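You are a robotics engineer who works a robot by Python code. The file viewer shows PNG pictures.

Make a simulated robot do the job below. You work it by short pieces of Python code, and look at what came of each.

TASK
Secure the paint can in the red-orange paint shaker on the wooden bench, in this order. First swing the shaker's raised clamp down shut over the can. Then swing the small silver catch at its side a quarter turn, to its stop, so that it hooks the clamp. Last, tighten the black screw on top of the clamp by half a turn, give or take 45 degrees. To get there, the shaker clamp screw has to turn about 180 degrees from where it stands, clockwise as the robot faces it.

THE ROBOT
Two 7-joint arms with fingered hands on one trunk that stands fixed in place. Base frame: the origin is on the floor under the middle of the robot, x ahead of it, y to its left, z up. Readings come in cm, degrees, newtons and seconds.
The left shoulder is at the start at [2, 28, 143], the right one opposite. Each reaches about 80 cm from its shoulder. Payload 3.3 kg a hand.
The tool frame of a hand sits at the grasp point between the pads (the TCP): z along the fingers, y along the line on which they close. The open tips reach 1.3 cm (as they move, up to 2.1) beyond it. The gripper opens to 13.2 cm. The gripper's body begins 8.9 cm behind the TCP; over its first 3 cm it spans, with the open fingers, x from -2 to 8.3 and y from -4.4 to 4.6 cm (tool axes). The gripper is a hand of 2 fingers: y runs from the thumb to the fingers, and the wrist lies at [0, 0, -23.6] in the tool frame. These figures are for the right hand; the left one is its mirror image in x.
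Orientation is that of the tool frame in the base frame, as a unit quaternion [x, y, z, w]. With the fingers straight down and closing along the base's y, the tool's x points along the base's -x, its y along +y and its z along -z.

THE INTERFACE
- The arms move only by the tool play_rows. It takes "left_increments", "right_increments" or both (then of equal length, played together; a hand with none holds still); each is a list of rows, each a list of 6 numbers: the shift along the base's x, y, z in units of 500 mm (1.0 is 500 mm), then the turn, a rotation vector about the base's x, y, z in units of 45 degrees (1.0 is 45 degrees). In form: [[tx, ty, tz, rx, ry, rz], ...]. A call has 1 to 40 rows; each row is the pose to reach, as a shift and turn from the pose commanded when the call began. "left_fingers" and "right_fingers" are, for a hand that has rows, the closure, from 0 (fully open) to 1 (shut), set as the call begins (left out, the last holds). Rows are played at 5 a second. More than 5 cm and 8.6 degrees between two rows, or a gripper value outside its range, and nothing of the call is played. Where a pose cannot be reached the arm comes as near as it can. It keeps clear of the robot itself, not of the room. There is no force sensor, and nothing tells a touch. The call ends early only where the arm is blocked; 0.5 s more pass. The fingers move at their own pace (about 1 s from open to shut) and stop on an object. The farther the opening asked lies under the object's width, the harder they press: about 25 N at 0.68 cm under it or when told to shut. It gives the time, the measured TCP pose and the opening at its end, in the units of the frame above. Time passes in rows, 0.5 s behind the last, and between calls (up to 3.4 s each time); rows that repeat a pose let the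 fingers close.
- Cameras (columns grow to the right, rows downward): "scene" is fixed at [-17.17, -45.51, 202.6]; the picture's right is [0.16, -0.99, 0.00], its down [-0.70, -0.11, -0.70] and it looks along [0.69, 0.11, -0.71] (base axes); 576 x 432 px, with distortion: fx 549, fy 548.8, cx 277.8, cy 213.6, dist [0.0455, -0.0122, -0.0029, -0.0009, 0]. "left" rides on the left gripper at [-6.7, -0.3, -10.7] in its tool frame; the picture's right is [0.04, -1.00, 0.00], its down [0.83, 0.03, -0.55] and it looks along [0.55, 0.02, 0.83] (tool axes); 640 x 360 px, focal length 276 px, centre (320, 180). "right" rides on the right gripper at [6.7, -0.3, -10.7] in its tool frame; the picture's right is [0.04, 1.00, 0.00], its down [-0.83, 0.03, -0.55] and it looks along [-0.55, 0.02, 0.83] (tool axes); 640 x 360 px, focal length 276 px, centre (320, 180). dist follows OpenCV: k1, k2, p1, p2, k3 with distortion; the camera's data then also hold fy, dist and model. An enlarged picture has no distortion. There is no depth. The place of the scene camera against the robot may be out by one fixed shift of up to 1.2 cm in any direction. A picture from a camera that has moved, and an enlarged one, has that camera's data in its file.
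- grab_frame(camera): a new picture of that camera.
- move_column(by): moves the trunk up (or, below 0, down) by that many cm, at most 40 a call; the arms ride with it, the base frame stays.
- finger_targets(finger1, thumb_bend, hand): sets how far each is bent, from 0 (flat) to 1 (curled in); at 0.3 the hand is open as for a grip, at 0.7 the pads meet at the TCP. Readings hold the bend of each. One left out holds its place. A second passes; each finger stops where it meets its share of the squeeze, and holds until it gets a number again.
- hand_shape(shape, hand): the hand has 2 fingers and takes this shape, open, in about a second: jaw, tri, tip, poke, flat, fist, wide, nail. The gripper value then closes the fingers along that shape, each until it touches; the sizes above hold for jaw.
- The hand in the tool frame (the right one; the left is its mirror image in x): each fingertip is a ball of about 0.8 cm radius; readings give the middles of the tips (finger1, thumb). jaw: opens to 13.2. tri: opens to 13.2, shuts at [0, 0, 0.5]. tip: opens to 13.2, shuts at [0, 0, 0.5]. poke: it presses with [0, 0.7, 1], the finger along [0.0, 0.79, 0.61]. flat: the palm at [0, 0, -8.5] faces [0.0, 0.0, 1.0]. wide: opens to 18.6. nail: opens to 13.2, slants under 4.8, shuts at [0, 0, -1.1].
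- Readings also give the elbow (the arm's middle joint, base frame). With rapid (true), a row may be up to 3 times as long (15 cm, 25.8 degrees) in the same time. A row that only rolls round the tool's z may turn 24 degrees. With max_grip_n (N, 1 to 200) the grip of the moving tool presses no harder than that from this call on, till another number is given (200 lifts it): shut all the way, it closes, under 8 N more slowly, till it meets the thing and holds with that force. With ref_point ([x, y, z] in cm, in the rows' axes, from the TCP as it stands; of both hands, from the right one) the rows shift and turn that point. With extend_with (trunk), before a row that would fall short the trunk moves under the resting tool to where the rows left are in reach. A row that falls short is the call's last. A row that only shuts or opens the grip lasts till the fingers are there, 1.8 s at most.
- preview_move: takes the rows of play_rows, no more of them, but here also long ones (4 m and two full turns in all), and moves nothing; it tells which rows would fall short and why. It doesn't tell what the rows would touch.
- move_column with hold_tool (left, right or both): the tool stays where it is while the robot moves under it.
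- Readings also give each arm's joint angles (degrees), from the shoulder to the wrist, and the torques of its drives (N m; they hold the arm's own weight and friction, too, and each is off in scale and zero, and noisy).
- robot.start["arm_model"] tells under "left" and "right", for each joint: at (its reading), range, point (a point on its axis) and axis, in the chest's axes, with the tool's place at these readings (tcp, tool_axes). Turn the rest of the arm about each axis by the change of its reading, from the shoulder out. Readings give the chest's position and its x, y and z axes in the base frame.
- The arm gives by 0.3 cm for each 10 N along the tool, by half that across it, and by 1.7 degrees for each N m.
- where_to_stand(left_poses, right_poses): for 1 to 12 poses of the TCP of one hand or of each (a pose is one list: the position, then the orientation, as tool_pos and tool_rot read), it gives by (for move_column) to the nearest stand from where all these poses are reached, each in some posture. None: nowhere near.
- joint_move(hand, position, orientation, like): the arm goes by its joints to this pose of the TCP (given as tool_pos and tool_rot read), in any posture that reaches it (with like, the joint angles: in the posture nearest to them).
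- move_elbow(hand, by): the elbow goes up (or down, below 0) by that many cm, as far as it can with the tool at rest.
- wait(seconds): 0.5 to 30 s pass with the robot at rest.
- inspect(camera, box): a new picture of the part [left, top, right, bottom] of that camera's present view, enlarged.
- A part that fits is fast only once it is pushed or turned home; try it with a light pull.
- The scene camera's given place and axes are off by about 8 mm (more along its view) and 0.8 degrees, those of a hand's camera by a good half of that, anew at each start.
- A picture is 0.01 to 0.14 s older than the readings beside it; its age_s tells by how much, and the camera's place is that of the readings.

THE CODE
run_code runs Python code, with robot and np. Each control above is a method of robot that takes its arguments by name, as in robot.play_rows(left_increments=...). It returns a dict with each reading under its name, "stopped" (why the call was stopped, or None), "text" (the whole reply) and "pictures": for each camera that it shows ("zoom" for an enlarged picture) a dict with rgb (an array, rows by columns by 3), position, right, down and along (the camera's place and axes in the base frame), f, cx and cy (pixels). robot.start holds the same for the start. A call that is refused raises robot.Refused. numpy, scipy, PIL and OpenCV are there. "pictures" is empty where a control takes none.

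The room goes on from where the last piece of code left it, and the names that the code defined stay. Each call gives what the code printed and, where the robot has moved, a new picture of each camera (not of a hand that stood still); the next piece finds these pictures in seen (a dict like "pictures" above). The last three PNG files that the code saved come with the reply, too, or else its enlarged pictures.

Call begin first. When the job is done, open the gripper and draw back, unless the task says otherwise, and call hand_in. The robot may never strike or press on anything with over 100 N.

Request:
begin()

```text
The code runs in /workdir/runs/start0.
time_s: 0.0
left_tool_pos: [27.98, -5.31, 144.98]
left_tool_rot: [0.0, 1.0, 0.001, -0.001]
left_width: 13.19
left_shape: jaw
left_bend: [0.3, 0.3]
left_fingertips: [[-0.03, 7.42, 0.5], [-0.04, -7.53, 0.46]]
left_joint angles: [164.2, -19.6, -128.3, 69.9, -9.6, 85.1, -45.3]
left_joint torques: [5.58, 6.11, 0.03, -2.18, -0.14, 0.04, 0.05]
left_elbow: [10.87, 16.2, 168.14]
right_tool_pos: [21.28, -27.47, 140.34]
right_tool_rot: [0.0, 1.0, 0.002, 0.0]
right_width: 13.2
right_shape: jaw
right_bend: [0.3, 0.3]
right_fingertips: [[0.01, 7.39, 0.53], [0.04, -7.42, 0.47]]
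right_joint angles: [-2.6, 142.2, 55.3, 129.9, -69.9, 65.6, 82.8]
right_joint torques: [3.87, 3.01, 2.15, -3.97, -0.02, 0.04, 0.02]
right_elbow: [4.96, -43.74, 167.57]
trunk travel left (down, up): [-71.1, 5.0]
chest position: [0.36, -0.28, 142.9]
chest axes: [[1.0, 0.0, -0.0023], [0.0, 1.0, 0.0018], [0.0023, -0.0018, 1.0]]
at 0 s; pictures: scene, right, left
```

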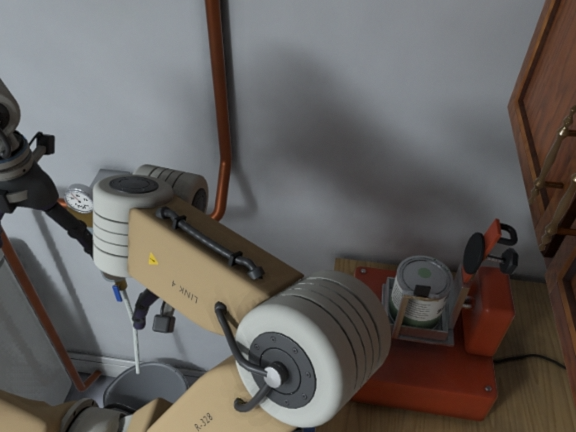

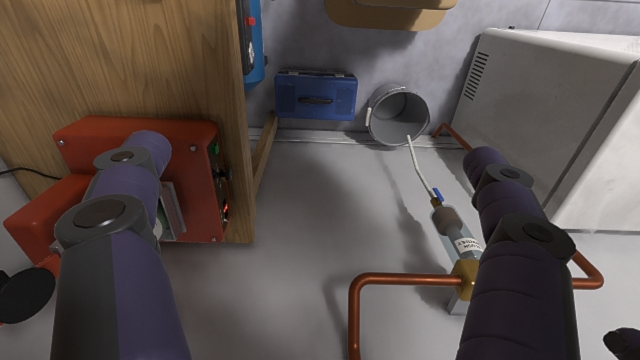

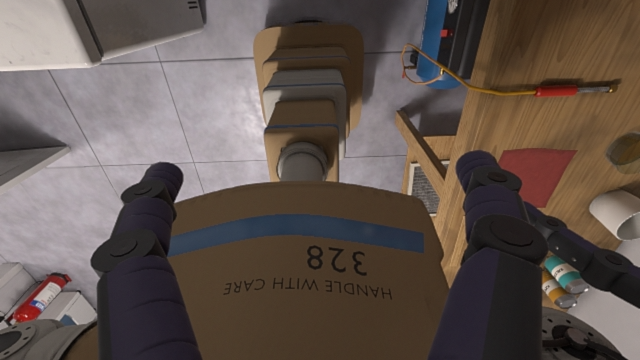

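```python
import json
print(robot.start.keys())
for k,v in robot.start['pictures'].items():
    print(k, {a:(b if a!='rgb' else b.shape) for a,b in v.items()})
print(robot.start['arm_model'])
r=robot.inspect(camera='scene', box=[370,190,576,370])
print(r['text'])
```

```text
dict_keys(['stopped', 'text', 'time_s', 'left_tool_pos', 'left_tool_rot', 'left_width', 'left_shape', 'left_bend', 'left_fingertips', 'left_joint angles', 'left_joint torques', 'left_elbow', 'right_tool_pos', 'right_tool_rot', 'right_width', 'right_shape', 'right_bend', 'right_fingertips', 'right_joint angles', 'right_joint torques', 'right_elbow', 'trunk travel left (down, up)', 'chest position', 'chest axes', 'pictures', 'arm_model'])
scene {'position': array([-17.17, -45.51, 202.6 ]), 'right': array([ 0.1597, -0.9872,  0.    ]), 'down': array([-0.7026, -0.1137, -0.7024]), 'along': array([ 0.6934,  0.1122, -0.7118]), 'f': 549.0, 'cx': 277.8, 'cy': 213.6, 'fy': 548.8, 'dist': array([ 0.0455, -0.0122, -0.0029, -0.0009,  0.    ]), 'model': 'radial', 'age_s': 0.087, 'rgb': (432, 576, 3)}
right {'position': array([ 14.55, -27.89, 151.12]), 'right': array([-0.0391,  0.9992,  0.0037]), 'down': array([0.8324, 0.0305, 0.5534]), 'along': array([ 0.5528,  0.0248, -0.8329]), 'f': 276.0, 'cx': 320.0, 'cy': 180.0, 'age_s': 0.029, 'rgb': (360, 640, 3)}
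left {'position': array([ 34.59,  -5.59, 155.66]), 'right': array([-0.0408, -0.9992, -0.002 ]), 'down': array([-0.8318,  0.0328,  0.5542]), 'along': array([-0.5537,  0.0243, -0.8324]), 'f': 276.0, 'cx': 320.0, 'cy': 180.0, 'age_s': 0.015, 'rgb': (360, 640, 3)}
{'left': {'at': [164.22, -19.56, -128.29, 69.87, -9.64, 85.06, -45.34], 'range': [[-66.0, 170.0], [-23.0, 147.0], [-147.0, 147.0], [2.0, 144.0], [-84.0, 84.0], [-115.0, 115.0], [-172.0, 172.0]], 'point': [[1.73, 21.67, 0.06], [1.73, 28.28, 0.04], [3.95, 25.37, 7.97], [10.63, 16.48, 25.29], [22.3, 0.28, 26.51], [27.32, -4.68, 25.93], [27.33, -4.7, 20.43]], 'axis': [[0.0, -1.0, 0.0018], [-0.9628, 0.0005, 0.2701], [-0.2545, 0.3332, -0.9078], [0.8118, 0.5838, -0.0133], [-0.0581, 0.058, -0.9966], [0.7031, 0.7111, 0.0004], [-0.0032, 0.0025, 1.0]], 'slides': [False, False, False, False, False, False, False], 'tcp': [27.39, -4.74, 2.29], 'tool_axes': [[-1.0, 0.0002, -0.0032], [0.0002, 1.0, -0.0025], [0.0032, -0.0025, -1.0]]}, 'right': {'at': [-2.64, 142.22, 55.35, 129.88, -69.86, 65.6, 82.78], 'range': [[-66.0, 170.0], [-23.0, 147.0], [-147.0, 147.0], [2.0, 144.0], [-84.0, 84.0], [-115.0, 115.0], [-172.0, 172.0]], 'point': [[1.73, -21.16, 0.13], [1.73, -27.77, 0.14], [2.03, -33.11, 7.05], [4.42, -43.72, 24.52], [14.09, -26.21, 24.32], [20.5, -27.03, 21.42], [20.53, -27.04, 15.92]], 'axis': [[0.0, -1.0, 0.0018], [-0.999, 0.0001, 0.0442], [0.035, -0.6112, 0.7907], [-0.8064, 0.4501, 0.3836], [0.4053, -0.0517, 0.9127], [0.1266, 0.992, -0.0001], [0.0049, -0.0007, -1.0]], 'slides': [False, False, False, False, False, False, False], 'tcp': [20.62, -27.05, -2.21], 'tool_axes': [[-1.0, 0.0009, -0.0049], [0.0009, 1.0, -0.0007], [0.0049, -0.0007, -1.0]]}}
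2.42 times; it has an f, cx and cy of its own
at 0 s; pictures: 002_zoom.png
```

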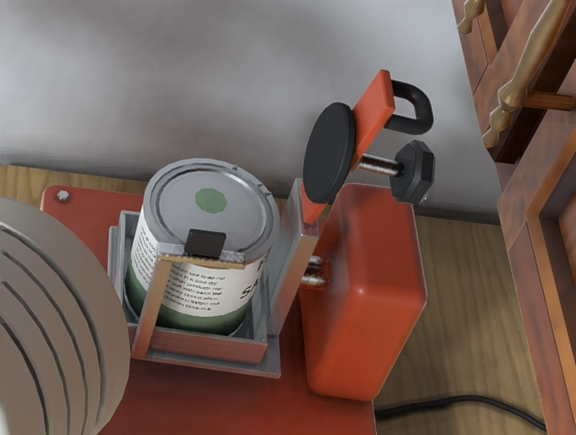

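```python
import cv2
from PIL import Image
from scipy.spatial.transform import Rotation as R
S0=robot.start['pictures']
z1=robot.inspect(camera='scene', box=[440,205,540,305])['pictures']['zoom']
z2=robot.inspect(camera='scene', box=[370,245,480,355])['pictures']['zoom']
z3=robot.inspect(camera='right', box=[0,100,260,340])['pictures']['zoom']
```

```text
at 0 s; pictures: 003_zoom.png, 004_zoom.png, 005_zoom.png
```

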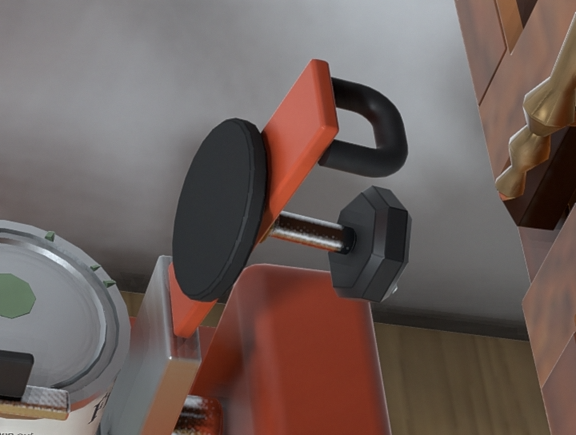

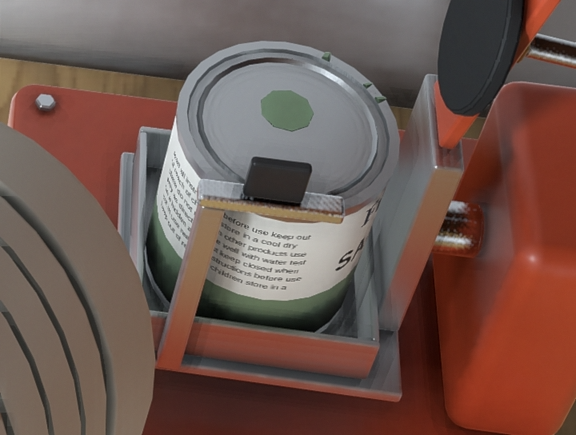

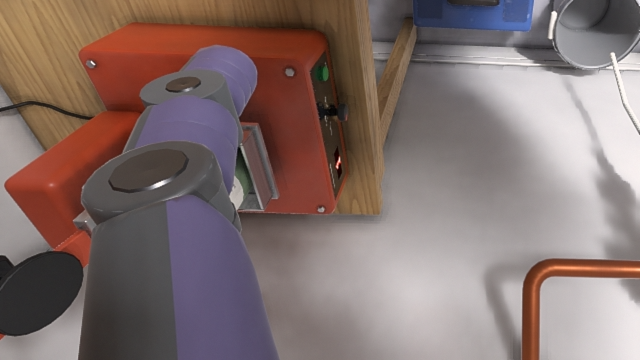

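```python
def ray(p,uv):
    u,v=uv
    fy=p.get('fy',p['f'])
    if p.get('dist') is not None and np.any(p['dist']):
        K=np.array([[p['f'],0,p['cx']],[0,fy,p['cy']],[0,0,1.]])
        x,y=cv2.undistortPoints(np.array([[[u,v]]],float),K,np.array(p['dist'],float))[0,0]
    else:
        x,y=(u-p['cx'])/p['f'],(v-p['cy'])/fy
    d=np.array(p['along'])+x*np.array(p['right'])+y*np.array(p['down'])
    return np.array(p['position'],float),d/np.linalg.norm(d)
def tri(*obs):
    A=np.zeros((3,3));b=np.zeros(3);rs=[]
    for p,uv in obs:
        o,d=ray(p,uv);M=np.eye(3)-np.outer(d,d);A+=M;b+=M@o;rs.append((o,M))
    X=np.linalg.solve(A,b)
    return X.round(2),[round(float(np.linalg.norm(M@(X-o))),2) for o,M in rs]
def proj(p,X):
    d=np.array(X,float)-p['position']
    z=d@p['along'];x=d@p['right']/z;y=d@p['down']/z
    if p.get('dist') is not None and np.any(p['dist']):
        k1,k2,p1,p2,k3=p['dist'];r2=x*x+y*y;s=1+k1*r2+k2*r2*r2+k3*r2**3
        x,y=x*s+2*p1*x*y+p2*(r2+2*x*x),y*s+p1*(r2+2*y*y)+2*p2*x*y
    return np.array([p['cx']+p['f']*x,p['cy']+p.get('fy',p['f'])*y])
def onplane(p,uv,ax,val):
    o,d=ray(p,uv);t=(val-o[ax])/d[ax];return (o+t*d).round(2)
print({k:v for k,v in z1.items() if k!='rgb'})
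print('pad',tri((z1,(213,210)),(z3,(35,293))))
print('bolt far front',tri((z2,(45,101)),(z3,(321,209))))
print('bolt near back',tri((S0['scene'],(488,388)),(z3,(91,63))))
print('hinge',tri((z1,(180,300)),(z3,(85,235))))
```

```text
{'position': array([-17.17, -45.51, 202.6 ]), 'right': array([ 0.1597, -0.9872,  0.    ]), 'down': array([-0.7026, -0.1137, -0.7024]), 'along': array([ 0.6934,  0.1122, -0.7118]), 'f': 2396.2, 'cx': -632.6, 'cy': 36.6, 'age_s': 0.087}
pad (array([ 52.63, -69.86, 126.56]), [0.09, 0.09])
bolt far front (array([ 66.06, -52.3 , 101.6 ]), [0.14, 0.14])
bolt near back (array([ 40.44, -77.89, 101.45]), [0.03, 0.03])
hinge (array([ 52.67, -70.19, 119.87]), [0.35, 0.35])
at 0 s; pictures: none, as the robot has not moved
```

```python
st={}
def upd(r):
    for k,v in r.items():
        if k not in('pictures','text'): st[k]=v
    return r
upd(robot.start)
def pose(h='right'):
    return np.array(st[h+'_tool_pos'],float),R.from_quat(st[h+'_tool_rot'])
cmd={'right':pose('right'),'left':pose('left')}
def rows_for(path,h='right'):
    p0,R0=cmd[h]
    return [list(((np.array(p)-p0)/50.))+list(np.degrees((Rr*R0.inv()).as_rotvec())/45.) for p,Rr in path]
def line(p1,R1=None,h='right',step=3.0,ang=6.0,frm=None):
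    p0,R0=frm if frm is not None else cmd[h]
    if R1 is None:R1=R0
    p1=np.array(p1,float)
    rv=(R1*R0.inv()).as_rotvec()
    n=max(1,int(np.ceil(max(np.linalg.norm(p1-p0)/step,np.degrees(np.linalg.norm(rv))/ang))))
    return [(p0+(p1-p0)*i/n,R.from_rotvec(rv*i/n)*R0) for i in range(1,n+1)]
def show(h='right'):
    p,Rr=pose(h)
    print('pos',p,'cmd',cmd[h][0].round(2),'angerr',np.degrees((Rr*cmd[h][1].inv()).as_rotvec()).round(1),'w',st[h+'_width'])
    print(' q',st[h+'_joint angles'],'tq',st[h+'_joint torques'],'elbow',st[h+'_elbow'],'stopped',st['stopped'])
def play(path,h='right',fingers=None,**kw):
    for i in range(0,len(path),40):
        seg=path[i:i+40]
        a={h+'_increments':rows_for(seg,h)}
        if fingers is not None:a[h+'_fingers']=fingers
        r=upd(robot.play_rows(**a,**kw))
        if r['stopped']:
            print('STOPPED',r['text']);cmd[h]=pose(h);show(h);return r
        cmd[h]=(np.array(seg[-1][0],float),seg[-1][1])
    show(h);return r
def prev(path,h='right'):
    r=robot.preview_move(**{h+'_increments':rows_for(path[:40],h)});print(r['text']);return r
pth=line([36,-56,144])
prev(pth)
```

```text
right hand would fall short: row 5, 6, 7, 8, 9, 10, 11 (row 5: joint 2, 5 at its end (1 is at the shoulder); short by 0.9 cm and 0.0 degrees; another posture of the arm reaches the last pose; with extend_with the robot looks for a place from which the rows are in reach)
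right fingertips at the last pose, as now bent (base frame): [[35.7, -48.5, 143.7], [35.7, -63.3, 143.7]]
at 0 s; pictures: scene
```

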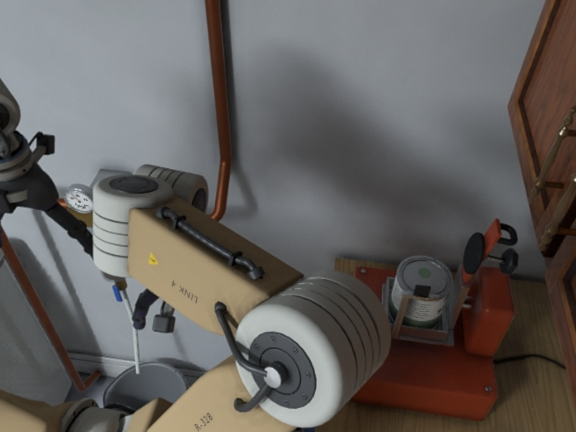

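```python
from scipy.optimize import least_squares
AM=robot.start['arm_model']
def chest():
    return np.array(st['chest position'],float),np.array(st['chest axes'],float).T
def fk(q,h='right',dz=0,full=False):
    m=AM[h];Rm=np.eye(3);t=np.zeros(3);pts=[]
    for i in range(7):
        a=np.array(m['axis'][i],float);a/=np.linalg.norm(a);p=np.array(m['point'][i],float)
        pts.append(Rm@p+t)
        th=np.radians(q[i]-m['at'][i]);K=np.array([[0,-a[2],a[1]],[a[2],0,-a[0]],[-a[1],a[0],0]])
        Ri=np.eye(3)+np.sin(th)*K+(1-np.cos(th))*K@K
        t=Rm@(p-Ri@p)+t;Rm=Rm@Ri
    c,C=chest();c=c+[0,0,dz]
    P=C@(Rm@np.array(m['tcp'])+t)+c
    Rt=C@Rm@np.array(m['tool_axes']).T
    if full:return P,Rt,[C@x+c for x in pts]
    return P,Rt
def ik(P,Rr,q0,h='right',dz=0,wc=0.02):
    rg=np.array(AM[h]['range']);mid=rg.mean(1);hw=(rg[:,1]-rg[:,0])/2
    Rm=Rr.as_matrix()
    def f(q):
        p,Rt=fk(q,h,dz)
        return np.r_[p-P,20*R.from_matrix(Rt@Rm.T).as_rotvec(),wc*((q-mid)/hw)**3*3]
    s=least_squares(f,np.clip(q0,rg[:,0]+1,rg[:,1]-1),bounds=(rg[:,0],rg[:,1]),max_nfev=60)
    return s.x,np.linalg.norm(s.fun[:6]),np.min(np.minimum(s.x-rg[:,0],rg[:,1]-s.x))
def iks(P,Rr,h='right',dz=0,n=12):
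    rg=np.array(AM[h]['range']);rng=np.random.default_rng(0);out=[]
    for i in range(n):
        q,e,m=ik(np.array(P,float),Rr,rng.uniform(rg[:,0],rg[:,1]),h,dz)
        if e<0.2 and not any(np.abs(q-o[0]).max()<12 for o in out):out.append((q,e,m))
    for q,e,m in out:
        pts=fk(q,h,dz,True)[2]
        print(q.round(0),'margin',round(m),'elbow',pts[3].round(0),'wrist',pts[5].round(0))
    return out
def Rtool(z,y):
    z=np.array(z,float);z/=np.linalg.norm(z);y=np.array(y,float);y-=z*(y@z);y/=np.linalg.norm(y)
    return R.from_matrix(np.c_[np.cross(y,z),y,z])
print(fk(st['right_joint angles']))
print('down');iks([38,-56,143],Rtool([0,0,-1],[0,1,0]))
print('tilt45');iks([38,-56,140],Rtool([1,-0.3,-1],[0.3,1,0]))
print('knob down');iks([53,-60,126],Rtool([0,0,-1],[0,1,0]))
```

```text
(array([ 20.9678608 , -27.35558618, 140.58994603]), array([[-1.00000873e+00,  2.45414477e-03,  2.57029702e-03],
       [ 2.46391647e-03,  9.99998887e-01,  8.48148409e-04],
       [-2.56757850e-03,  8.50049541e-04, -1.00001285e+00]]))
down
[135.  18. 147.  38. -66. 103. -11.] margin 0 elbow [ 23. -39. 161.] wrist [ 38. -56. 167.]
[-34. 147. -28.  41.  63.  99. 111.] margin 0 elbow [ 17. -45. 161.] wrist [ 38. -56. 167.]
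tilt45
[ 29. 123. -11. 118. -57.   5.  45.] margin 24 elbow [ -3. -53. 158.] wrist [ 22. -51. 156.]
knob down
at 0 s; pictures: none, as the robot has not moved
```

```python
def Raz(az,el,roll=0):
    # tool z: azimuth az (deg, from +x toward +y), el degrees below horizontal; roll 0 = camera on top
    a,e=np.radians(az),np.radians(el)
    z=np.array([np.cos(a)*np.cos(e),np.sin(a)*np.cos(e),-np.sin(e)])
    y=np.array([np.sin(a),-np.cos(a),0])
    return Rtool(z,y)*R.from_euler('z',roll,degrees=True)
print(Raz(0,30).as_matrix().round(2))
for P,a,e,ro in [([36,-52,138],-30,35,0),([36,-52,138],-30,70,180),([52.6,-62.5,125],-35,45,0),([52.6,-62.5,125],10,45,0),([52.6,-62.5,125],-80,45,0)]:
    print(P,a,e,ro);iks(P,Raz(a,e,ro),n=16)
r=robot.where_to_stand(right_poses=[[52.6,-62.5,125]+list(Raz(-35,90).as_quat())]);print(r['text'])
```

```text
[[ 0.5   0.    0.87]
 [ 0.   -1.    0.  ]
 [ 0.87  0.   -0.5 ]]
[36, -52, 138] -30 35 0
[ 148.  -14.  102.  142.   58.  -18. -104.] margin 2 elbow [ 18. -24. 167.] wrist [ 19. -42. 152.]
[ 19. 129.  -3. 142. -61. -18. -97.] margin 2 elbow [ -1. -51. 161.] wrist [ 19. -42. 152.]
[36, -52, 138] -30 70 180
[ -2. 138.   9. 103. -67.  31.  61.] margin 9 elbow [  6. -47. 165.] wrist [ 29. -48. 160.]
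[147.  -8. 106. 104.  59.  33. 105.] margin 15 elbow [ 19. -27. 167.] wrist [ 29. -48. 160.]
[52.6, -62.5, 125] -35 45 0
[108.   1. 106.  83.  47. -15. -49.] margin 24 elbow [ 30. -31. 151.] wrist [ 39. -53. 142.]
[ 43.  28.  31.  84. -43. -88. 127.] margin 27 elbow [ 21. -43. 126.] wrist [ 39. -53. 142.]
[ -43.  126.   19.   84.  -38.  -10. -120.] margin 21 elbow [ 16. -51. 154.] wrist [ 39. -53. 142.]
[  96.   69.  -87.   79.  -64.  -30. -145.] margin 20 elbow [ 15. -54. 144.] wrist [ 39. -53. 142.]
[ 104.   68. -100.   80.  -61.  -27. -141.] margin 23 elbow [ 15. -54. 146.] wrist [ 39. -53. 142.]
[ 96.  -1.  87.  80.  59. -25. -37.] margin 22 elbow [ 31. -30. 146.] wrist [ 39. -53. 142.]
[52.6, -62.5, 125] 10 45 0
[106.  39. 111.  33.  77. -12. -82.] margin 7 elbow [ 23. -48. 148.] wrist [ 36. -65. 142.]
[-61. 110.  51.  58. -40.  28. 172.] margin 0 elbow [ 13. -55. 147.] wrist [ 36. -65. 142.]
[ -46.  127.  -14.   62.   22.   32. -140.] margin 20 elbow [ 16. -52. 153.] wrist [ 36. -65. 142.]
[ 85.  32.  54.  33.  77. -77. -50.] margin 7 elbow [ 26. -45. 143.] wrist [ 36. -65. 142.]
[ 84.  67. -59.  42. -69.   7. 142.] margin 15 elbow [ 16. -54. 143.] wrist [ 36. -65. 142.]
[52.6, -62.5, 125] -80 45 0
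[109.  -1. 129.  62.   8.  35. -16.] margin 18 elbow [ 30. -30. 151.] wrist [ 50. -46. 142.]
[ 99.  -3. 102.  56.  40.  30.  10.] margin 20 elbow [ 31. -29. 147.] wrist [ 50. -46. 142.]
[  81.   36.  -38.   35.  -72.  -85. -136.] margin 12 elbow [ 27. -44. 141.] wrist [ 50. -46. 142.]
[  96.   31.  -84.   22.  -79.  -48. -117.] margin 5 elbow [ 28. -41. 146.] wrist [ 50. -46. 142.]
[91.  0. 77. 44. 62. 17. 32.] margin 22 elbow [ 31. -31. 144.] wrist [ 50. -46. 142.]
[94. 15. 45.  2. 76. -3. 68.] margin 0 elbow [ 30. -37. 147.] wrist [ 50. -46. 142.]
by: None
at 0 s; pictures: scene
```

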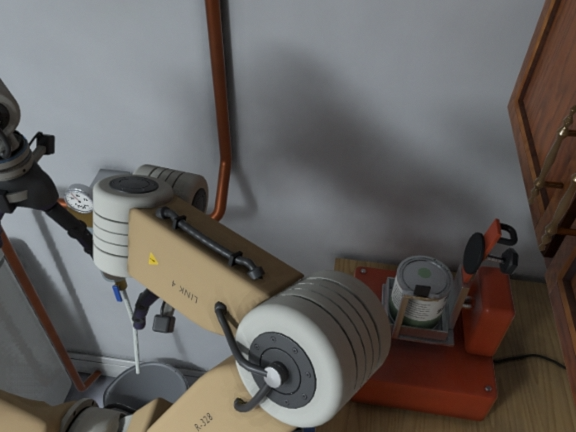

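```python
pth=line([36,-50,136],Raz(-30,70,180))
r=prev(pth)
if 'fall short' not in r['text']: play(pth)
```

```text
every row is in reach
right fingertips at the last pose, as now bent (base frame): [[39.6, -43.6, 135.7], [32.2, -56.4, 135.8]]
pos [ 35.59 -49.94 136.19] cmd [ 36. -50. 136.] angerr [ 0.1  0.2 -0.1] w 13.2
 q [-2.8, 134.7, 14.9, 109.2, -70.6, 27.1, 66.7] tq [6.48, 7.42, 3.77, -3.07, 0.16, -0.22, -0.03] elbow [5.86, -48.04, 164.19] stopped None
at 3 s; pictures: scene, right
```

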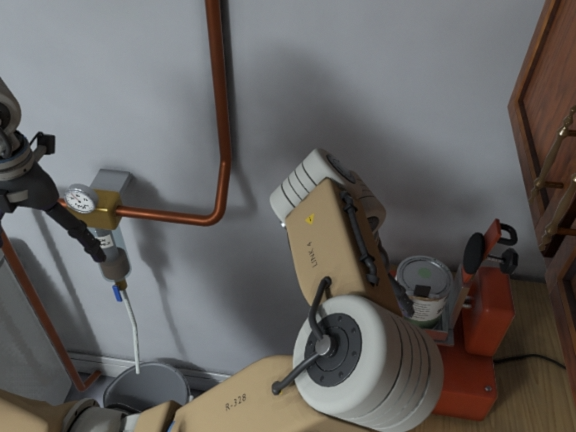

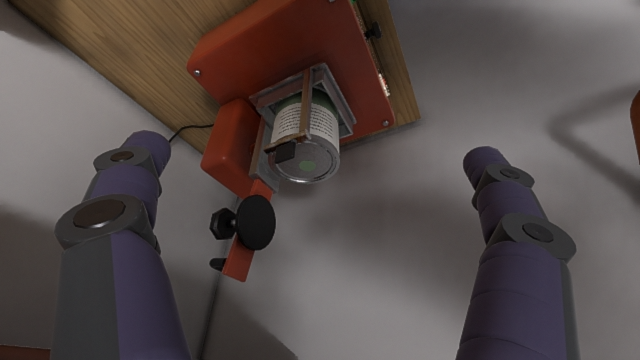

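```python
v1=seen['right']
a1=robot.inspect(camera='right', box=[160,170,360,290])['pictures']['zoom']
a2=robot.inspect(camera='right', box=[200,60,400,200])['pictures']['zoom']
print(a1['rgb'].shape,a2['rgb'].shape)
```

```text
(360, 640, 3) (360, 640, 3)
at 3 s; pictures: 013_zoom.png, 014_zoom.png
```

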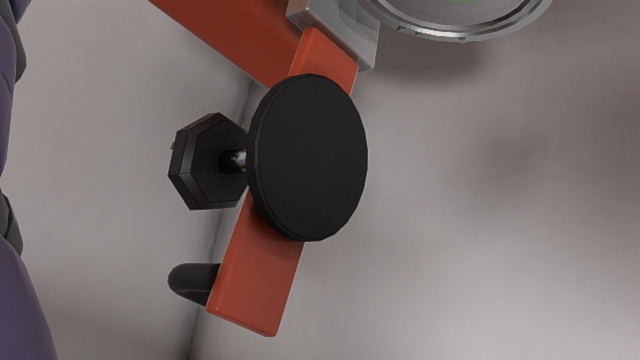

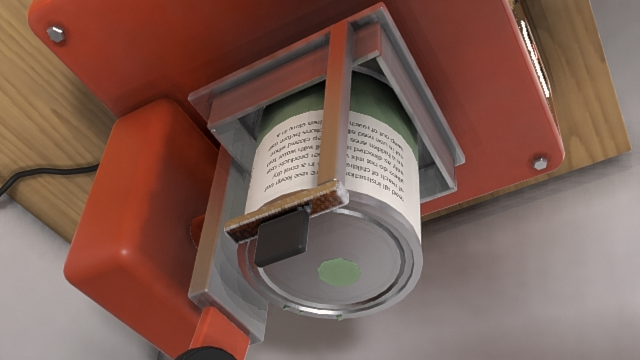

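```python
print('pad',tri((z1,(213,210)),(a1,(312,158))))
print('arm end near',tri((z1,(326,127)),(a1,(208,311))))
print('arm end far',tri((z1,(314,61)),(a1,(273,335))))
print('screw at knob',tri((z1,(346,239)),(a1,(229,161))))
print('tab top',tri((z2,(282,163)),(a2,(283,260))))
print('bar free end',tri((z2,(344,198)),(a2,(229,236))))
print('bar pivot end',tri((z2,(199,187)),(a2,(345,193))))
print('can spot',tri((z2,(287,109)),(a2,(339,271))))
print('bolt far',tri((z2,(45,101)),(a2,(541,162))))
print('bolt near back',tri((S0['scene'],(488,388)),(a2,(55,34))))
pth=line([41,-52,133],Raz(-30,45,180))
r=prev(pth)
```

```text
pad (array([ 54.06, -70.31, 125.09]), [0.16, 0.16])
arm end near (array([ 51.98, -72.62, 132.82]), [0.06, 0.06])
arm end far (array([ 55.9 , -72.58, 132.7 ]), [0.17, 0.17])
screw at knob (array([ 54.42, -76.23, 123.78]), [0.08, 0.08])
tab top (array([ 48.49, -62.16, 120.72]), [0.2, 0.2])
bar free end (array([ 48.27, -65.5 , 118.34]), [0.19, 0.19])
bar pivot end (array([ 48.96, -58.9 , 117.25]), [0.04, 0.04])
can spot (array([ 56.21, -63.59, 115.3 ]), [0.1, 0.1])
bolt far (array([ 69.36, -52.44,  97.7 ]), [0.26, 0.26])
bolt near back (array([ 41.26, -78.34,  99.82]), [0.13, 0.13])
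every row is in reach
right fingertips at the last pose, as now bent (base frame): [[44.7, -45.7, 132.8], [37.3, -58.5, 132.9]]
at 3 s; pictures: scene
```

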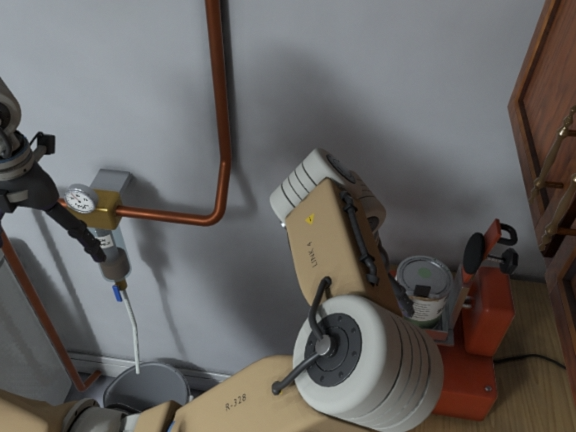

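```python
def lineaz(p0,a0,p1,a1_,step=3.0,ang=7.0):
    p0,p1,a0,a1_=map(lambda x:np.array(x,float),(p0,p1,a0,a1_))
    n=max(1,int(np.ceil(max(np.linalg.norm(p1-p0)/step,np.linalg.norm(a1_-a0)/ang))))
    return [(p0+(p1-p0)*i/n,Raz(*(a0+(a1_-a0)*i/n))) for i in range(1,n+1)]
pth=lineaz([36,-50,136],(-30,70,180),[45,-50,129],(-40,25,0),ang=6)
print(len(pth))
r=prev(pth)
if 'fall short' not in r['text']: play(pth)
```

```text
31
every row is in reach
right fingertips at the last pose, as now bent (base frame): [[40.3, -55.9, 129.0], [49.8, -44.5, 129.0]]
pos [ 44.79 -49.98 129.18] cmd [ 45. -50. 129.] angerr [0.3 0.2 0.2] w 13.2
 q [-42.6, 147.2, 22.9, 132.4, -79.5, -46.1, -45.4] tq [10.5, 3.53, 2.28, -1.47, -0.8, -0.44, -0.04] elbow [20.85, -42.98, 159.7] stopped None
at 10 s; pictures: scene, right
```

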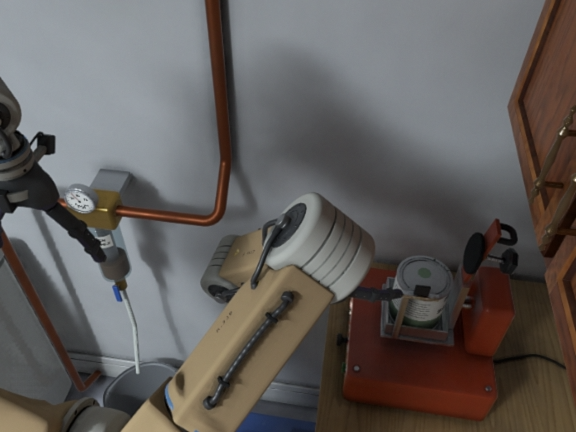

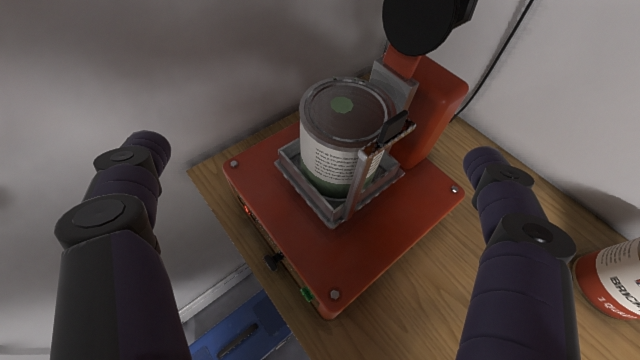

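```python
v2=seen['right']
b1=robot.inspect(camera='right', box=[270,50,470,180])['pictures']['zoom']
b2=robot.inspect(camera='right', box=[330,0,510,100])['pictures']['zoom']
for P,a,e,ro in [([45,-50,129],-40,25,0),([46,-62,134],-35,10,0),([54,-55,134],-70,15,0),([42,-68,132],-10,10,0)]:
    print(P,a,e,ro);iks(P,Raz(a,e,ro),n=20)
```

```text
[45, -50, 129] -40 25 0
[130. -23. 147. 132.  -9. -43. -35.] margin 0 elbow [ 25. -18. 159.] wrist [ 29. -36. 139.]
[ 18.  56. -16. 132.  13. -98. 144.] margin 12 elbow [ 10. -52. 128.] wrist [ 29. -36. 139.]
[-44. 147.  23. 131. -79. -47. -46.] margin 0 elbow [ 21. -43. 159.] wrist [ 29. -36. 139.]
[ 50. -23.  30. 131.  84. -48. -20.] margin 0 elbow [ 25. -18. 127.] wrist [ 29. -36. 139.]
[ 36.  69. -48. 132.  39. -99. 140.] margin 12 elbow [ 11. -55. 134.] wrist [ 29. -36. 139.]
[ 48.  71. -64. 132.  47. -99. 138.] margin 12 elbow [ 12. -55. 136.] wrist [ 29. -36. 139.]
[46, -62, 134] -35 10 0
[117.  -5. 120. 121.  21. -66. -58.] margin 18 elbow [ 29. -28. 155.] wrist [ 27. -49. 138.]
[ -2.  48.  28. 121. -17. -61. 146.] margin 23 elbow [  4. -51. 124.] wrist [ 27. -49. 138.]
[ 61. -15.  75. 121.  -6. -69.  31.] margin 8 elbow [ 28. -23. 130.] wrist [ 27. -49. 138.]
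[  45.   97.  -58.  121.   -2.  -59. -168.] margin 4 elbow [  2. -57. 145.] wrist [ 27. -49. 138.]
[  8.  32.  34. 121. -20. -63. 128.] margin 23 elbow [  8. -45. 120.] wrist [ 27. -49. 138.]
[ 21.  14.  43. 121. -21. -65. 104.] margin 23 elbow [ 14. -37. 118.] wrist [ 27. -49. 138.]
[  -8.  117.  -24.  121.    7.  -59. -146.] margin 23 elbow [  6. -55. 155.] wrist [ 27. -49. 138.]
[54, -55, 134] -70 15 0
[114. -23. 142.  85. -31.  14. -22.] margin 0 elbow [ 28. -18. 152.] wrist [ 46. -34. 140.]
[  64.   39.  -40.   82.  -51. -112. -152.] margin 3 elbow [ 25. -45. 135.] wrist [ 46. -34. 140.]
[ 60. -14.  21.  77.  70.  -6.  40.] margin 9 elbow [ 28. -22. 131.] wrist [ 46. -34. 140.]
[  83.   45.  -95.   83.   44. -111.  149.] margin 4 elbow [ 24. -47. 140.] wrist [ 46. -34. 140.]
[42, -68, 132] -10 10 0
[  75.   16.   90.  100.   18. -107.  -15.] margin 8 elbow [ 28. -39. 136.] wrist [ 19. -64. 136.]
[-14.  50.  61.  97. -53.  -9. 147.] margin 25 elbow [ -1. -52. 126.] wrist [ 19. -64. 136.]
[  21.  113.  -71.   98.   39.   -4. -164.] margin 8 elbow [ -0. -56. 152.] wrist [ 19. -64. 136.]
[  -3.  117.  -63.   97.   53.  -10. -156.] margin 16 elbow [  4. -55. 154.] wrist [ 19. -64. 136.]
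[ 129.  118. -118.  100.  -20.   -0.  164.] margin 8 elbow [ -6. -55. 135.] wrist [ 19. -64. 136.]
[ 150.   55.  119.   93.   73.  -20. -146.] margin 11 elbow [ 11. -53. 155.] wrist [ 19. -64. 136.]
at 10 s; pictures: 020_zoom.png, 021_zoom.png
```

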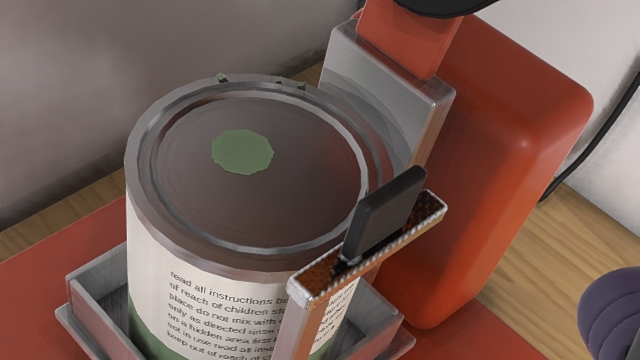

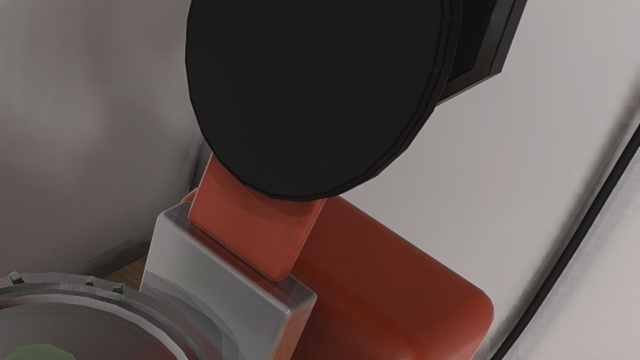

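```python
print('can spot',tri((b1,(242,151)),(a2,(339,271)),(z2,(287,109))))
print('tab top',tri((b1,(394,184)),(a2,(283,260)),(z2,(282,163))))
o,d=ray(v1,(25,348));print(o,d)
n=np.array([0,1,-0.488]);t=(np.array([0,-45.5,202.6])-o)@n/(d@n);print(o+t*d)
pth=lineaz([45,-50,129],(-40,25,0),[43,-66,131],(-30,0,0),ang=5,step=2.5)
r=prev(pth)
if 'fall short' not in r['text']: play(pth)
```

```text
can spot (array([ 56.68, -63.8 , 115.27]), [0.67, 0.22, 0.45])
tab top (array([ 48.49, -62.22, 121.11]), [0.58, 0.24, 0.44])
[ 26.94 -45.19 143.97] [ 0.33324901 -0.94104098 -0.05819774]
[ 37.50061121 -75.01144757 142.12572219]
right hand would fall short: row 3 (row 3: the arm can't take that pose from this posture; short by 0.6 cm and 1.0 degrees; another posture of the arm reaches the last pose; with extend_with the robot looks for a place from which the rows are in reach)
right fingertips at the last pose, as now bent (base frame): [[39.5, -72.6, 131.2], [46.8, -59.8, 131.2]]
at 10 s; pictures: scene
```

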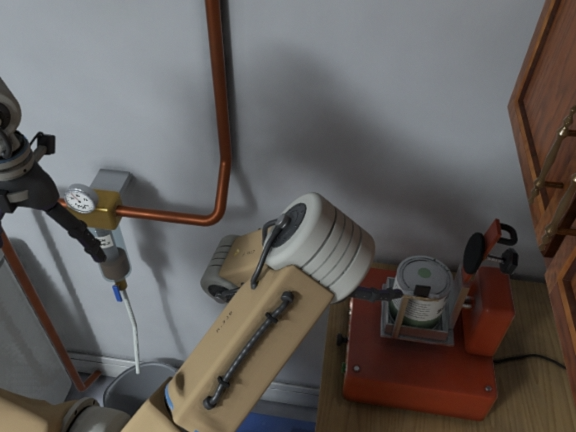

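```python
pth=lineaz([45,-50,129],(-40,25,0),[44,-57,131],(-35,22,0),ang=5,step=2.0)
r=prev(pth)
if 'fall short' not in r['text']:
    play(pth)
    r=upd(robot.move_elbow(hand='right',by=-35));print(r['text'])
```

```text
every row is in reach
right fingertips at the last pose, as now bent (base frame): [[39.9, -63.3, 131.0], [48.3, -51.1, 131.0]]
pos [ 43.85 -56.9  131.26] cmd [ 44. -57. 131.] angerr [ 0.  -0.1 -0.1] w 13.2
 q [-15.3, 107.3, 12.0, 129.7, -59.4, -56.6, -107.9] tq [6.6, 8.47, 4.65, -0.92, 0.43, -0.76, 0.02] elbow [6.88, -55.52, 151.19] stopped None
time_s: 12.6
left_tool_pos: [28.01, -5.15, 144.96]
left_tool_rot: [0.0, 1.0, 0.001, -0.001]
left_width: 13.19
left_shape: jaw
left_bend: [0.3, 0.3]
left_fingertips: [[-0.03, 7.42, 0.5], [-0.04, -7.53, 0.46]]
left_joint angles: [164.3, -19.4, -128.1, 70.2, -10.6, 84.9, -46.2]
left_joint torques: [5.73, 6.48, 0.08, -2.24, -0.14, 0.14, 0.04]
left_elbow: [10.79, 16.06, 168.43]
right_tool_pos: [43.74, -57.08, 131.3]
right_tool_rot: [0.791, -0.25, 0.533, 0.167]
right_width: 13.2
right_shape: jaw
right_bend: [0.3, 0.3]
right_fingertips: [[0.01, 7.39, 0.53], [0.04, -7.42, 0.47]]
right_joint angles: [-44.8, 95.3, 52.5, 129.1, -71.7, -58.1, -113.3]
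right_joint torques: [6.6, 6.38, 5.01, -0.07, 0.46, -0.69, 0.01]
right_elbow: [6.81, -56.73, 145.08]
right hand out of reach, approached as far as the arm can: row 1
trunk travel left (down, up): [-71.1, 5.0]
chest position: [0.35, -0.35, 142.9]
chest axes: [[1.0, 0.0, -0.0027], [0.0, 1.0, 0.0028], [0.0027, -0.0028, 1.0]]
at 13 s; pictures: scene, right
```

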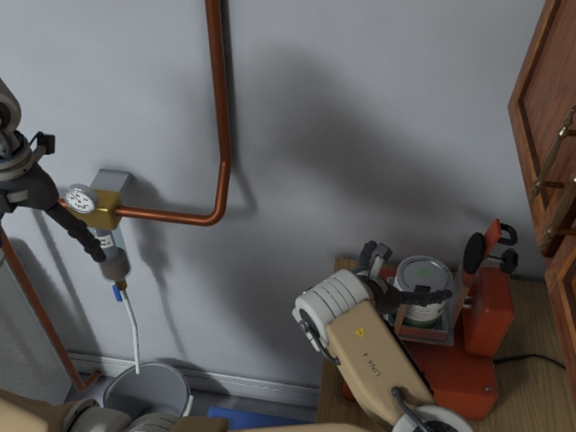

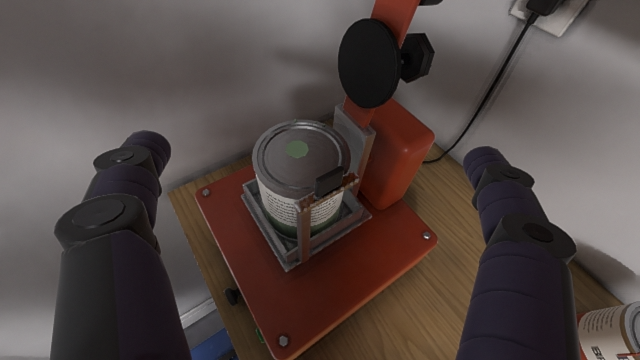

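```python
v3=seen['right']
c1=robot.inspect(camera='right', box=[240,100,440,230])['pictures']['zoom']
pth=lineaz([44,-57,131],(-35,22,0),[43,-67,130],(-20,0,0),ang=5,step=2.0)
r=prev(pth)
if 'fall short' not in r['text']:
    play(pth)
```

```text
every row is in reach
right fingertips at the last pose, as now bent (base frame): [[40.7, -74.1, 130.2], [45.7, -60.1, 130.2]]
pos [ 42.81 -67.01 130.11] cmd [ 43. -67. 130.] angerr [0.2 0.2 0.1] w 13.21
 q [-20.1, 109.6, -49.8, 102.6, 68.0, -30.7, -172.6] tq [5.4, 11.92, 2.48, -1.2, 1.58, -0.15, 0.03] elbow [6.46, -56.02, 149.25] stopped None
at 15 s; pictures: scene, right, 028_zoom.png
```

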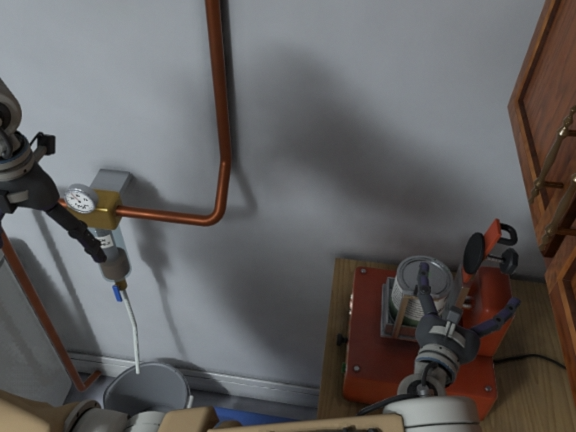

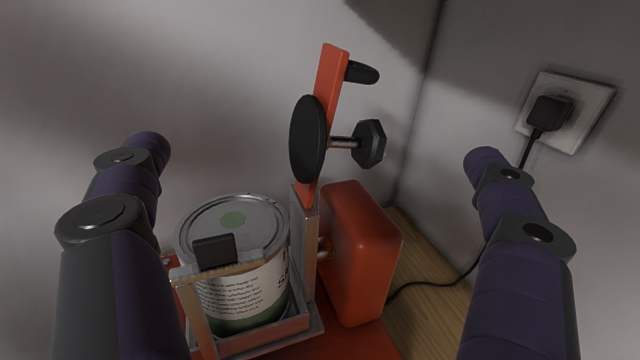

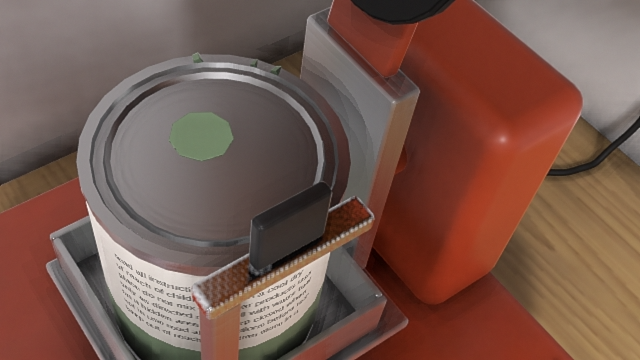

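```python
v4=seen['right']
d1=robot.inspect(camera='right', box=[260,30,440,130])['pictures']['zoom']
d2=robot.inspect(camera='right', box=[250,110,450,230])['pictures']['zoom']
d3=robot.inspect(camera='right', box=[150,190,350,310])['pictures']['zoom']
```

```text
at 15 s; pictures: 032_zoom.png, 033_zoom.png, 034_zoom.png
```

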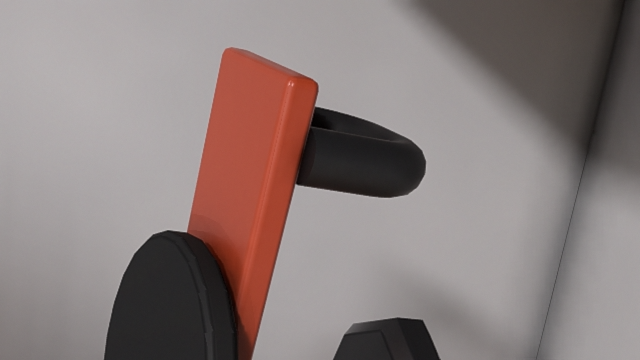

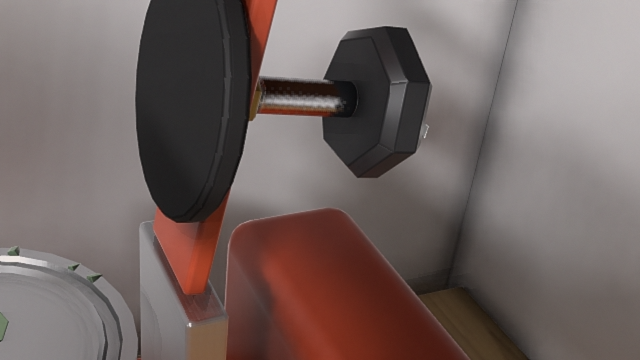

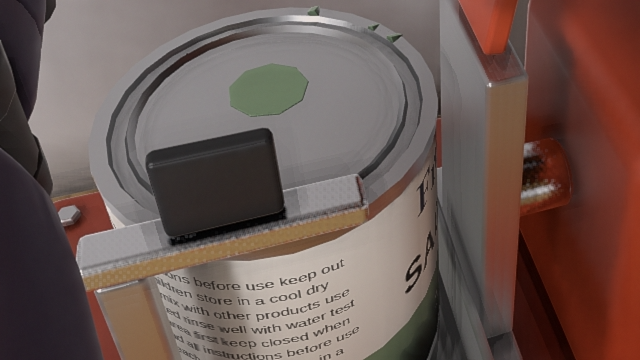

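```python
sc=S0['scene']
OBS={
'spot':[(z2,(287,109)),(a2,(339,271)),(b1,(242,151)),(c1,(201,136)),(d3,(269,90))],
'boltFF':[(z2,(45,101)),(a2,(541,162)),(z3,(321,209)),(v2,(234,163)),(v3,(206,192)),(d3,(68,214))],
'boltNB':[(sc,(488,388)),(a2,(55,34)),(z3,(91,63)),(v2,(454,188)),(v3,(427,236))],
'boltNF':[(z3,(290,72)),(v2,(335,294)),(v3,(283,340))],
'endN':[(z1,(326,127)),(a1,(208,311)),(d1,(291,82))],
'endF':[(z1,(314,61)),(a1,(273,335)),(d1,(226,48))],
'drip1':[(z2,(326,55)),(b1,(221,77)),(c1,(197,57)),(d3,(313,10))],
'drip3':[(z2,(382,98)),(b1,(302,85)),(c1,(276,69)),(d3,(395,37))],
'tabF':[(z2,(253,158)),(b1,(368,200)),(c1,(256,222)),(d3,(149,155)),(a2,(303,254))],
'tabB':[(z2,(311,165)),(b1,(420,168)),(c1,(327,184)),(d3,(269,132)),(a2,(259,265))],
'plateN':[(z2,(440,168)),(b1,(437,106)),(c1,(397,101)),(d3,(490,84))],
'hingeN':[(b1,(428,80)),(c1,(388,77)),(d3,(487,53)),(z1,(178,336))],
'screwK':[(z1,(346,239)),(a1,(229,161)),(d2,(345,98))],
'pad':[(z1,(213,210)),(a1,(312,158)),(d2,(180,96))],
'barFreeN':[(c1,(376,218)),(d3,(367,205)),(b1,(447,207))],
'barPivN':[(c1,(209,310)),(d3,(81,274)),(b1,(303,298))],
}
def isscene(p): return abs(p['position'][2]-202.6)<1
def corr(p,x):
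    q=dict(p);M=np.c_[p['right'],p['down'],p['along']]
    M2=M@R.from_rotvec(np.radians(x[3:6])).as_matrix()
    q['position']=np.array(p['position'])+M@x[:3];q['right'],q['down'],q['along']=M2.T
    return q
def BA(OBS):
    names=list(OBS);X0=np.array([tri(*OBS[n])[0] for n in names])
    def f(x):
        res=list(x[:3]/0.45)+list(x[3:6]/0.45)+list(x[6:9]/1.0)+list(x[9:12]/0.8)
        for i,n in enumerate(names):
            for p,uv in OBS[n]:
                q=corr(p,x[6:12] if isscene(p) else x[:6])
                sig=max(1.0,p['f']*0.003) if not isscene(p) else max(0.7,p['f']*0.001)
                res+=list((proj(q,x[12+3*i:15+3*i])-uv)/sig)
        return np.array(res)
    s=least_squares(f,np.r_[np.zeros(12),X0.ravel()],loss='soft_l1')
    print('hand',s.x[:6].round(2),'scene',s.x[6:12].round(2),'rms',np.sqrt(np.mean(s.fun**2)).round(2))
    P={n:s.x[12+3*i:15+3*i] for i,n in enumerate(names)}
    for n in names:print(n,P[n].round(2))
    return s.x[:6],s.x[6:12],P
xh,xs,PT=BA(OBS)
def C(p):return corr(p,xs if isscene(p) else xh)
```

```text
hand [-0.07  0.33  0.59 -0.13  0.52 -0.34] scene [-0.15 -0.19  0.62  0.22 -0.11 -0.19] rms 0.51
spot [ 55.84 -62.85 116.63]
boltFF [ 67.76 -51.9  100.56]
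boltNB [ 41.83 -77.67 100.77]
boltNF [ 41.92 -51.87 100.68]
endN [ 52.57 -72.04 132.99]
endF [ 56.24 -71.98 133.05]
drip1 [ 59.54 -64.86 116.96]
drip3 [ 57.22 -67.53 116.83]
tabF [ 48.08 -60.17 122.17]
tabB [ 48.18 -62.77 121.97]
plateN [ 51.87 -69.54 118.53]
hingeN [ 52.71 -69.65 119.1 ]
screwK [ 54.7  -75.53 124.39]
pad [ 54.49 -69.83 125.35]
barFreeN [ 47.59 -64.81 119.34]
barPivN [ 47.81 -58.16 119.12]
at 15 s; pictures: none, as the robot has not moved
```

```python
print('pipe corner',tri((C(sc),(219,217)),(C(S0['right']),(356,282))))
# handle bar centre, near leg, far leg
print('near leg base',tri((C(z1),(330,156)),(C(d1),(310,156))))
print('near leg corner',tri((C(z1),(390,160)),(C(d1),(396,168)),(C(a1),(186,278))))
print('far leg corner',tri((C(z1),(380,103)),(C(d1),(362,135))))
print('marker',tri((C(z1),(396,290)),(C(d2),(426,131)),(C(a1),(173,146))))
for nm,uv in [('k1',(387,28)),('k2',(408,82)),('k3',(396,152)),('k4',(359,177)),('k5',(323,138)),('k6',(345,42))]:
    print(nm,onplane(C(d2),uv,1,-75.7))
H=np.array([54.5,-70.1,118.6])
def cl(th,al,up):
    t=np.radians(th);return H+np.array([0,al*np.cos(t)-up*np.sin(t),al*np.sin(t)+up*np.cos(t)])
for th,az,el in [(99,-78,12),(70,-85,20),(35,-88,30),(0,-88,40)]:
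    P=cl(th,12.6,1.6);print(th,P.round(1));iks(P,Raz(az,el),n=16)
```

```text
pipe corner (array([ 70.2 , -16.75, 110.46]), [0.27, 0.27])
near leg base (array([ 52.49, -72.58, 131.55]), [0.05, 0.05])
near leg corner (array([ 53.38, -75.16, 130.92]), [0.12, 0.09, 0.1])
far leg corner (array([ 55.93, -75.29, 131.23]), [0.26, 0.26])
marker (array([ 52.55, -77.37, 124.05]), [0.05, 0.04, 0.06])
k1 [ 53.08 -75.7  127.45]
k2 [ 51.53 -75.7  126.44]
k3 [ 51.48 -75.7  124.17]
k4 [ 53.3 -75.7 122.2]
k5 [ 56.07 -75.7  122.17]
k6 [ 55.42 -75.7  126.06]
99 [ 54.5 -73.7 130.8]
[83.  2. 88. 48. 14. 26. 14.] margin 25 elbow [ 31. -32. 139.] wrist [ 50. -51. 136.]
[ 92.   6. 124.  46. -22.  24. -22.] margin 23 elbow [ 31. -33. 142.] wrist [ 50. -51. 136.]
[  91.   40. -101.   35.  -45.  -63. -130.] margin 33 elbow [ 26. -45. 143.] wrist [ 50. -51. 136.]
[ 66.  31. -43.  30.  50. -56. 122.] margin 28 elbow [ 26. -42. 134.] wrist [ 50. -51. 136.]
[ 66.  40. -58.  41.  37. -70. 142.] margin 30 elbow [ 24. -45. 135.] wrist [ 50. -51. 136.]
[76. 15. 27. 21. 56.  4. 73.] margin 19 elbow [ 29. -37. 138.] wrist [ 50. -51. 136.]
70 [ 54.5 -67.3 131. ]
[ 85.  11. 147.   7. -56.  46. -60.] margin 0 elbow [ 30. -36. 138.] wrist [ 53. -45. 139.]
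[ 92.  -3. 102.  47.  11.  41.   5.] margin 20 elbow [ 31. -29. 143.] wrist [ 53. -45. 139.]
[  89.   32.  -78.   27.  -52.  -77. -136.] margin 25 elbow [ 28. -41. 143.] wrist [ 53. -45. 139.]
[ 73.  26. -57.  28.  51. -78. 128.] margin 26 elbow [ 28. -39. 136.] wrist [ 53. -45. 139.]
[87.  1. 76. 35. 44. 37. 35.] margin 24 elbow [ 31. -32. 142.] wrist [ 53. -45. 139.]
35 [ 54.5 -60.7 127.1]
[ 99.  -5. 133.  47. -20.  49. -20.] margin 14 elbow [ 31. -28. 146.] wrist [ 54. -40. 139.]
[ 96.  -8. 112.  48.  13.  49.   6.] margin 15 elbow [ 31. -27. 145.] wrist [ 54. -40. 139.]
[ 86.   5. 147.   9. -58.  58. -58.] margin 0 elbow [ 31. -33. 138.] wrist [ 54. -40. 139.]
[  86.   25.  -61.   23.  -56.  -86. -134.] margin 21 elbow [ 29. -38. 142.] wrist [ 54. -40. 139.]
[ 74.  20. -57.  26.  54. -88. 128.] margin 24 elbow [ 30. -36. 136.] wrist [ 54. -40. 139.]
[91. -1. 88. 30. 51. 47. 41.] margin 22 elbow [ 31. -31. 144.] wrist [ 54. -40. 139.]
0 [ 54.5 -57.5 120.2]
[ 97.  -5. 130.  47.   1.  50.  -2.] margin 17 elbow [ 31. -28. 144.] wrist [ 54. -39. 135.]
[ 94.  -6. 116.  45.  21.  49.  15.] margin 17 elbow [ 31. -28. 144.] wrist [ 54. -39. 135.]
[  82.   22.  -55.   18.  -54.  -81. -133.] margin 16 elbow [ 30. -37. 141.] wrist [ 54. -39. 135.]
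[ 69.  16. -46.  25.  51. -87. 131.] margin 23 elbow [ 29. -35. 135.] wrist [ 54. -39. 135.]
[ 90.  -1. 101.  31.  47.  48.  38.] margin 22 elbow [ 31. -31. 142.] wrist [ 54. -39. 135.]
at 15 s; pictures: none, as the robot has not moved
```

```python
pth=lineaz([43,-67,130],(-20,0,0),[43,-55,133],(-35,25,0),ang=5,step=2.0)
r=prev(pth)
if 'fall short' not in r['text']:
    play(pth)
    q0=np.array(st['right_joint angles'])
    for P,a in [([44,-52,134],(-55,25,0)),([47,-52,134],(-60,20,0)),([45,-52,134],(-45,35,0))]:
        q1,e,m=ik(np.array(P,float),Raz(*a),np.array([105,-5,120,90,10,0,-20.]))
        print(P,a,q1.round(0),e,m)
        for s in np.linspace(0,1,7):
            p,Rt,pts=fk(q0+(q1-q0)*s,full=True);print('  ',p.round(0),'el',pts[3].round(0),'wr',pts[5].round(0))
```

```text
every row is in reach
right fingertips at the last pose, as now bent (base frame): [[38.9, -61.3, 133.0], [47.3, -49.1, 133.0]]
pos [ 42.74 -54.86 133.18] cmd [ 43. -55. 133.] angerr [-0.  -0.   0.2] w 13.21
 q [-14.9, 147.4, -12.6, 134.3, -30.9, -46.0, -87.6] tq [6.7, 5.83, 2.17, -2.3, -0.08, -0.65, -0.01] elbow [11.0, -44.38, 165.54] stopped None
[44, -52, 134] (-55, 25, 0) [140. -23. 147. 126. -10. -20. -35.] 1.3534748217518093 7.815970093361102e-13
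   [ 42. -55. 133.] el [ 11. -44. 166.] wr [ 25. -43. 143.]
   [ 47. -41. 159.] el [  2. -53. 158.] wr [ 24. -39. 156.]
   [ 22. -41. 186.] el [  2. -57. 146.] wr [ 10. -42. 166.]
   [-12. -57. 181.] el [ 12. -55. 139.] wr [ -4. -51. 159.]
   [-16. -74. 148.] el [ 25. -47. 142.] wr [  0. -57. 143.]
   [ 15. -74. 128.] el [ 29. -33. 153.] wr [ 18. -53. 138.]
   [ 44. -53. 134.] el [ 21. -18. 162.] wr [ 31. -36. 145.]
[47, -52, 134] (-60, 20, 0) [133. -23. 147. 116. -16. -12. -29.] 2.6782764505647148 3.552713678800501e-15
   [ 42. -55. 133.] el [ 11. -44. 166.] wr [ 25. -43. 143.]
   [ 48. -42. 158.] el [  2. -53. 158.] wr [ 24. -39. 156.]
   [ 25. -43. 186.] el [  3. -57. 146.] wr [ 11. -43. 167.]
   [ -8. -60. 182.] el [ 12. -55. 138.] wr [ -2. -53. 160.]
   [-12. -78. 152.] el [ 24. -47. 140.] wr [  2. -60. 144.]
   [ 17. -77. 130.] el [ 30. -33. 151.] wr [ 21. -55. 137.]
   [ 47. -54. 134.] el [ 24. -18. 160.] wr [ 36. -36. 144.]
[45, -52, 134] (-45, 35, 0) [143. -21. 138. 124.  10. -16. -53.] 0.00043644922461351685 2.35072120515974
   [ 42. -55. 133.] el [ 11. -44. 166.] wr [ 25. -43. 143.]
   [ 47. -40. 159.] el [  2. -53. 158.] wr [ 24. -39. 156.]
   [ 22. -40. 187.] el [  2. -57. 146.] wr [ 10. -42. 167.]
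   [-14. -57. 181.] el [ 12. -55. 139.] wr [ -4. -51. 160.]
   [-18. -74. 147.] el [ 24. -47. 143.] wr [ -1. -58. 144.]
   [ 15. -74. 126.] el [ 28. -35. 155.] wr [ 18. -54. 139.]
   [ 45. -52. 134.] el [ 21. -20. 164.] wr [ 31. -38. 148.]
at 17 s; pictures: scene, right
```

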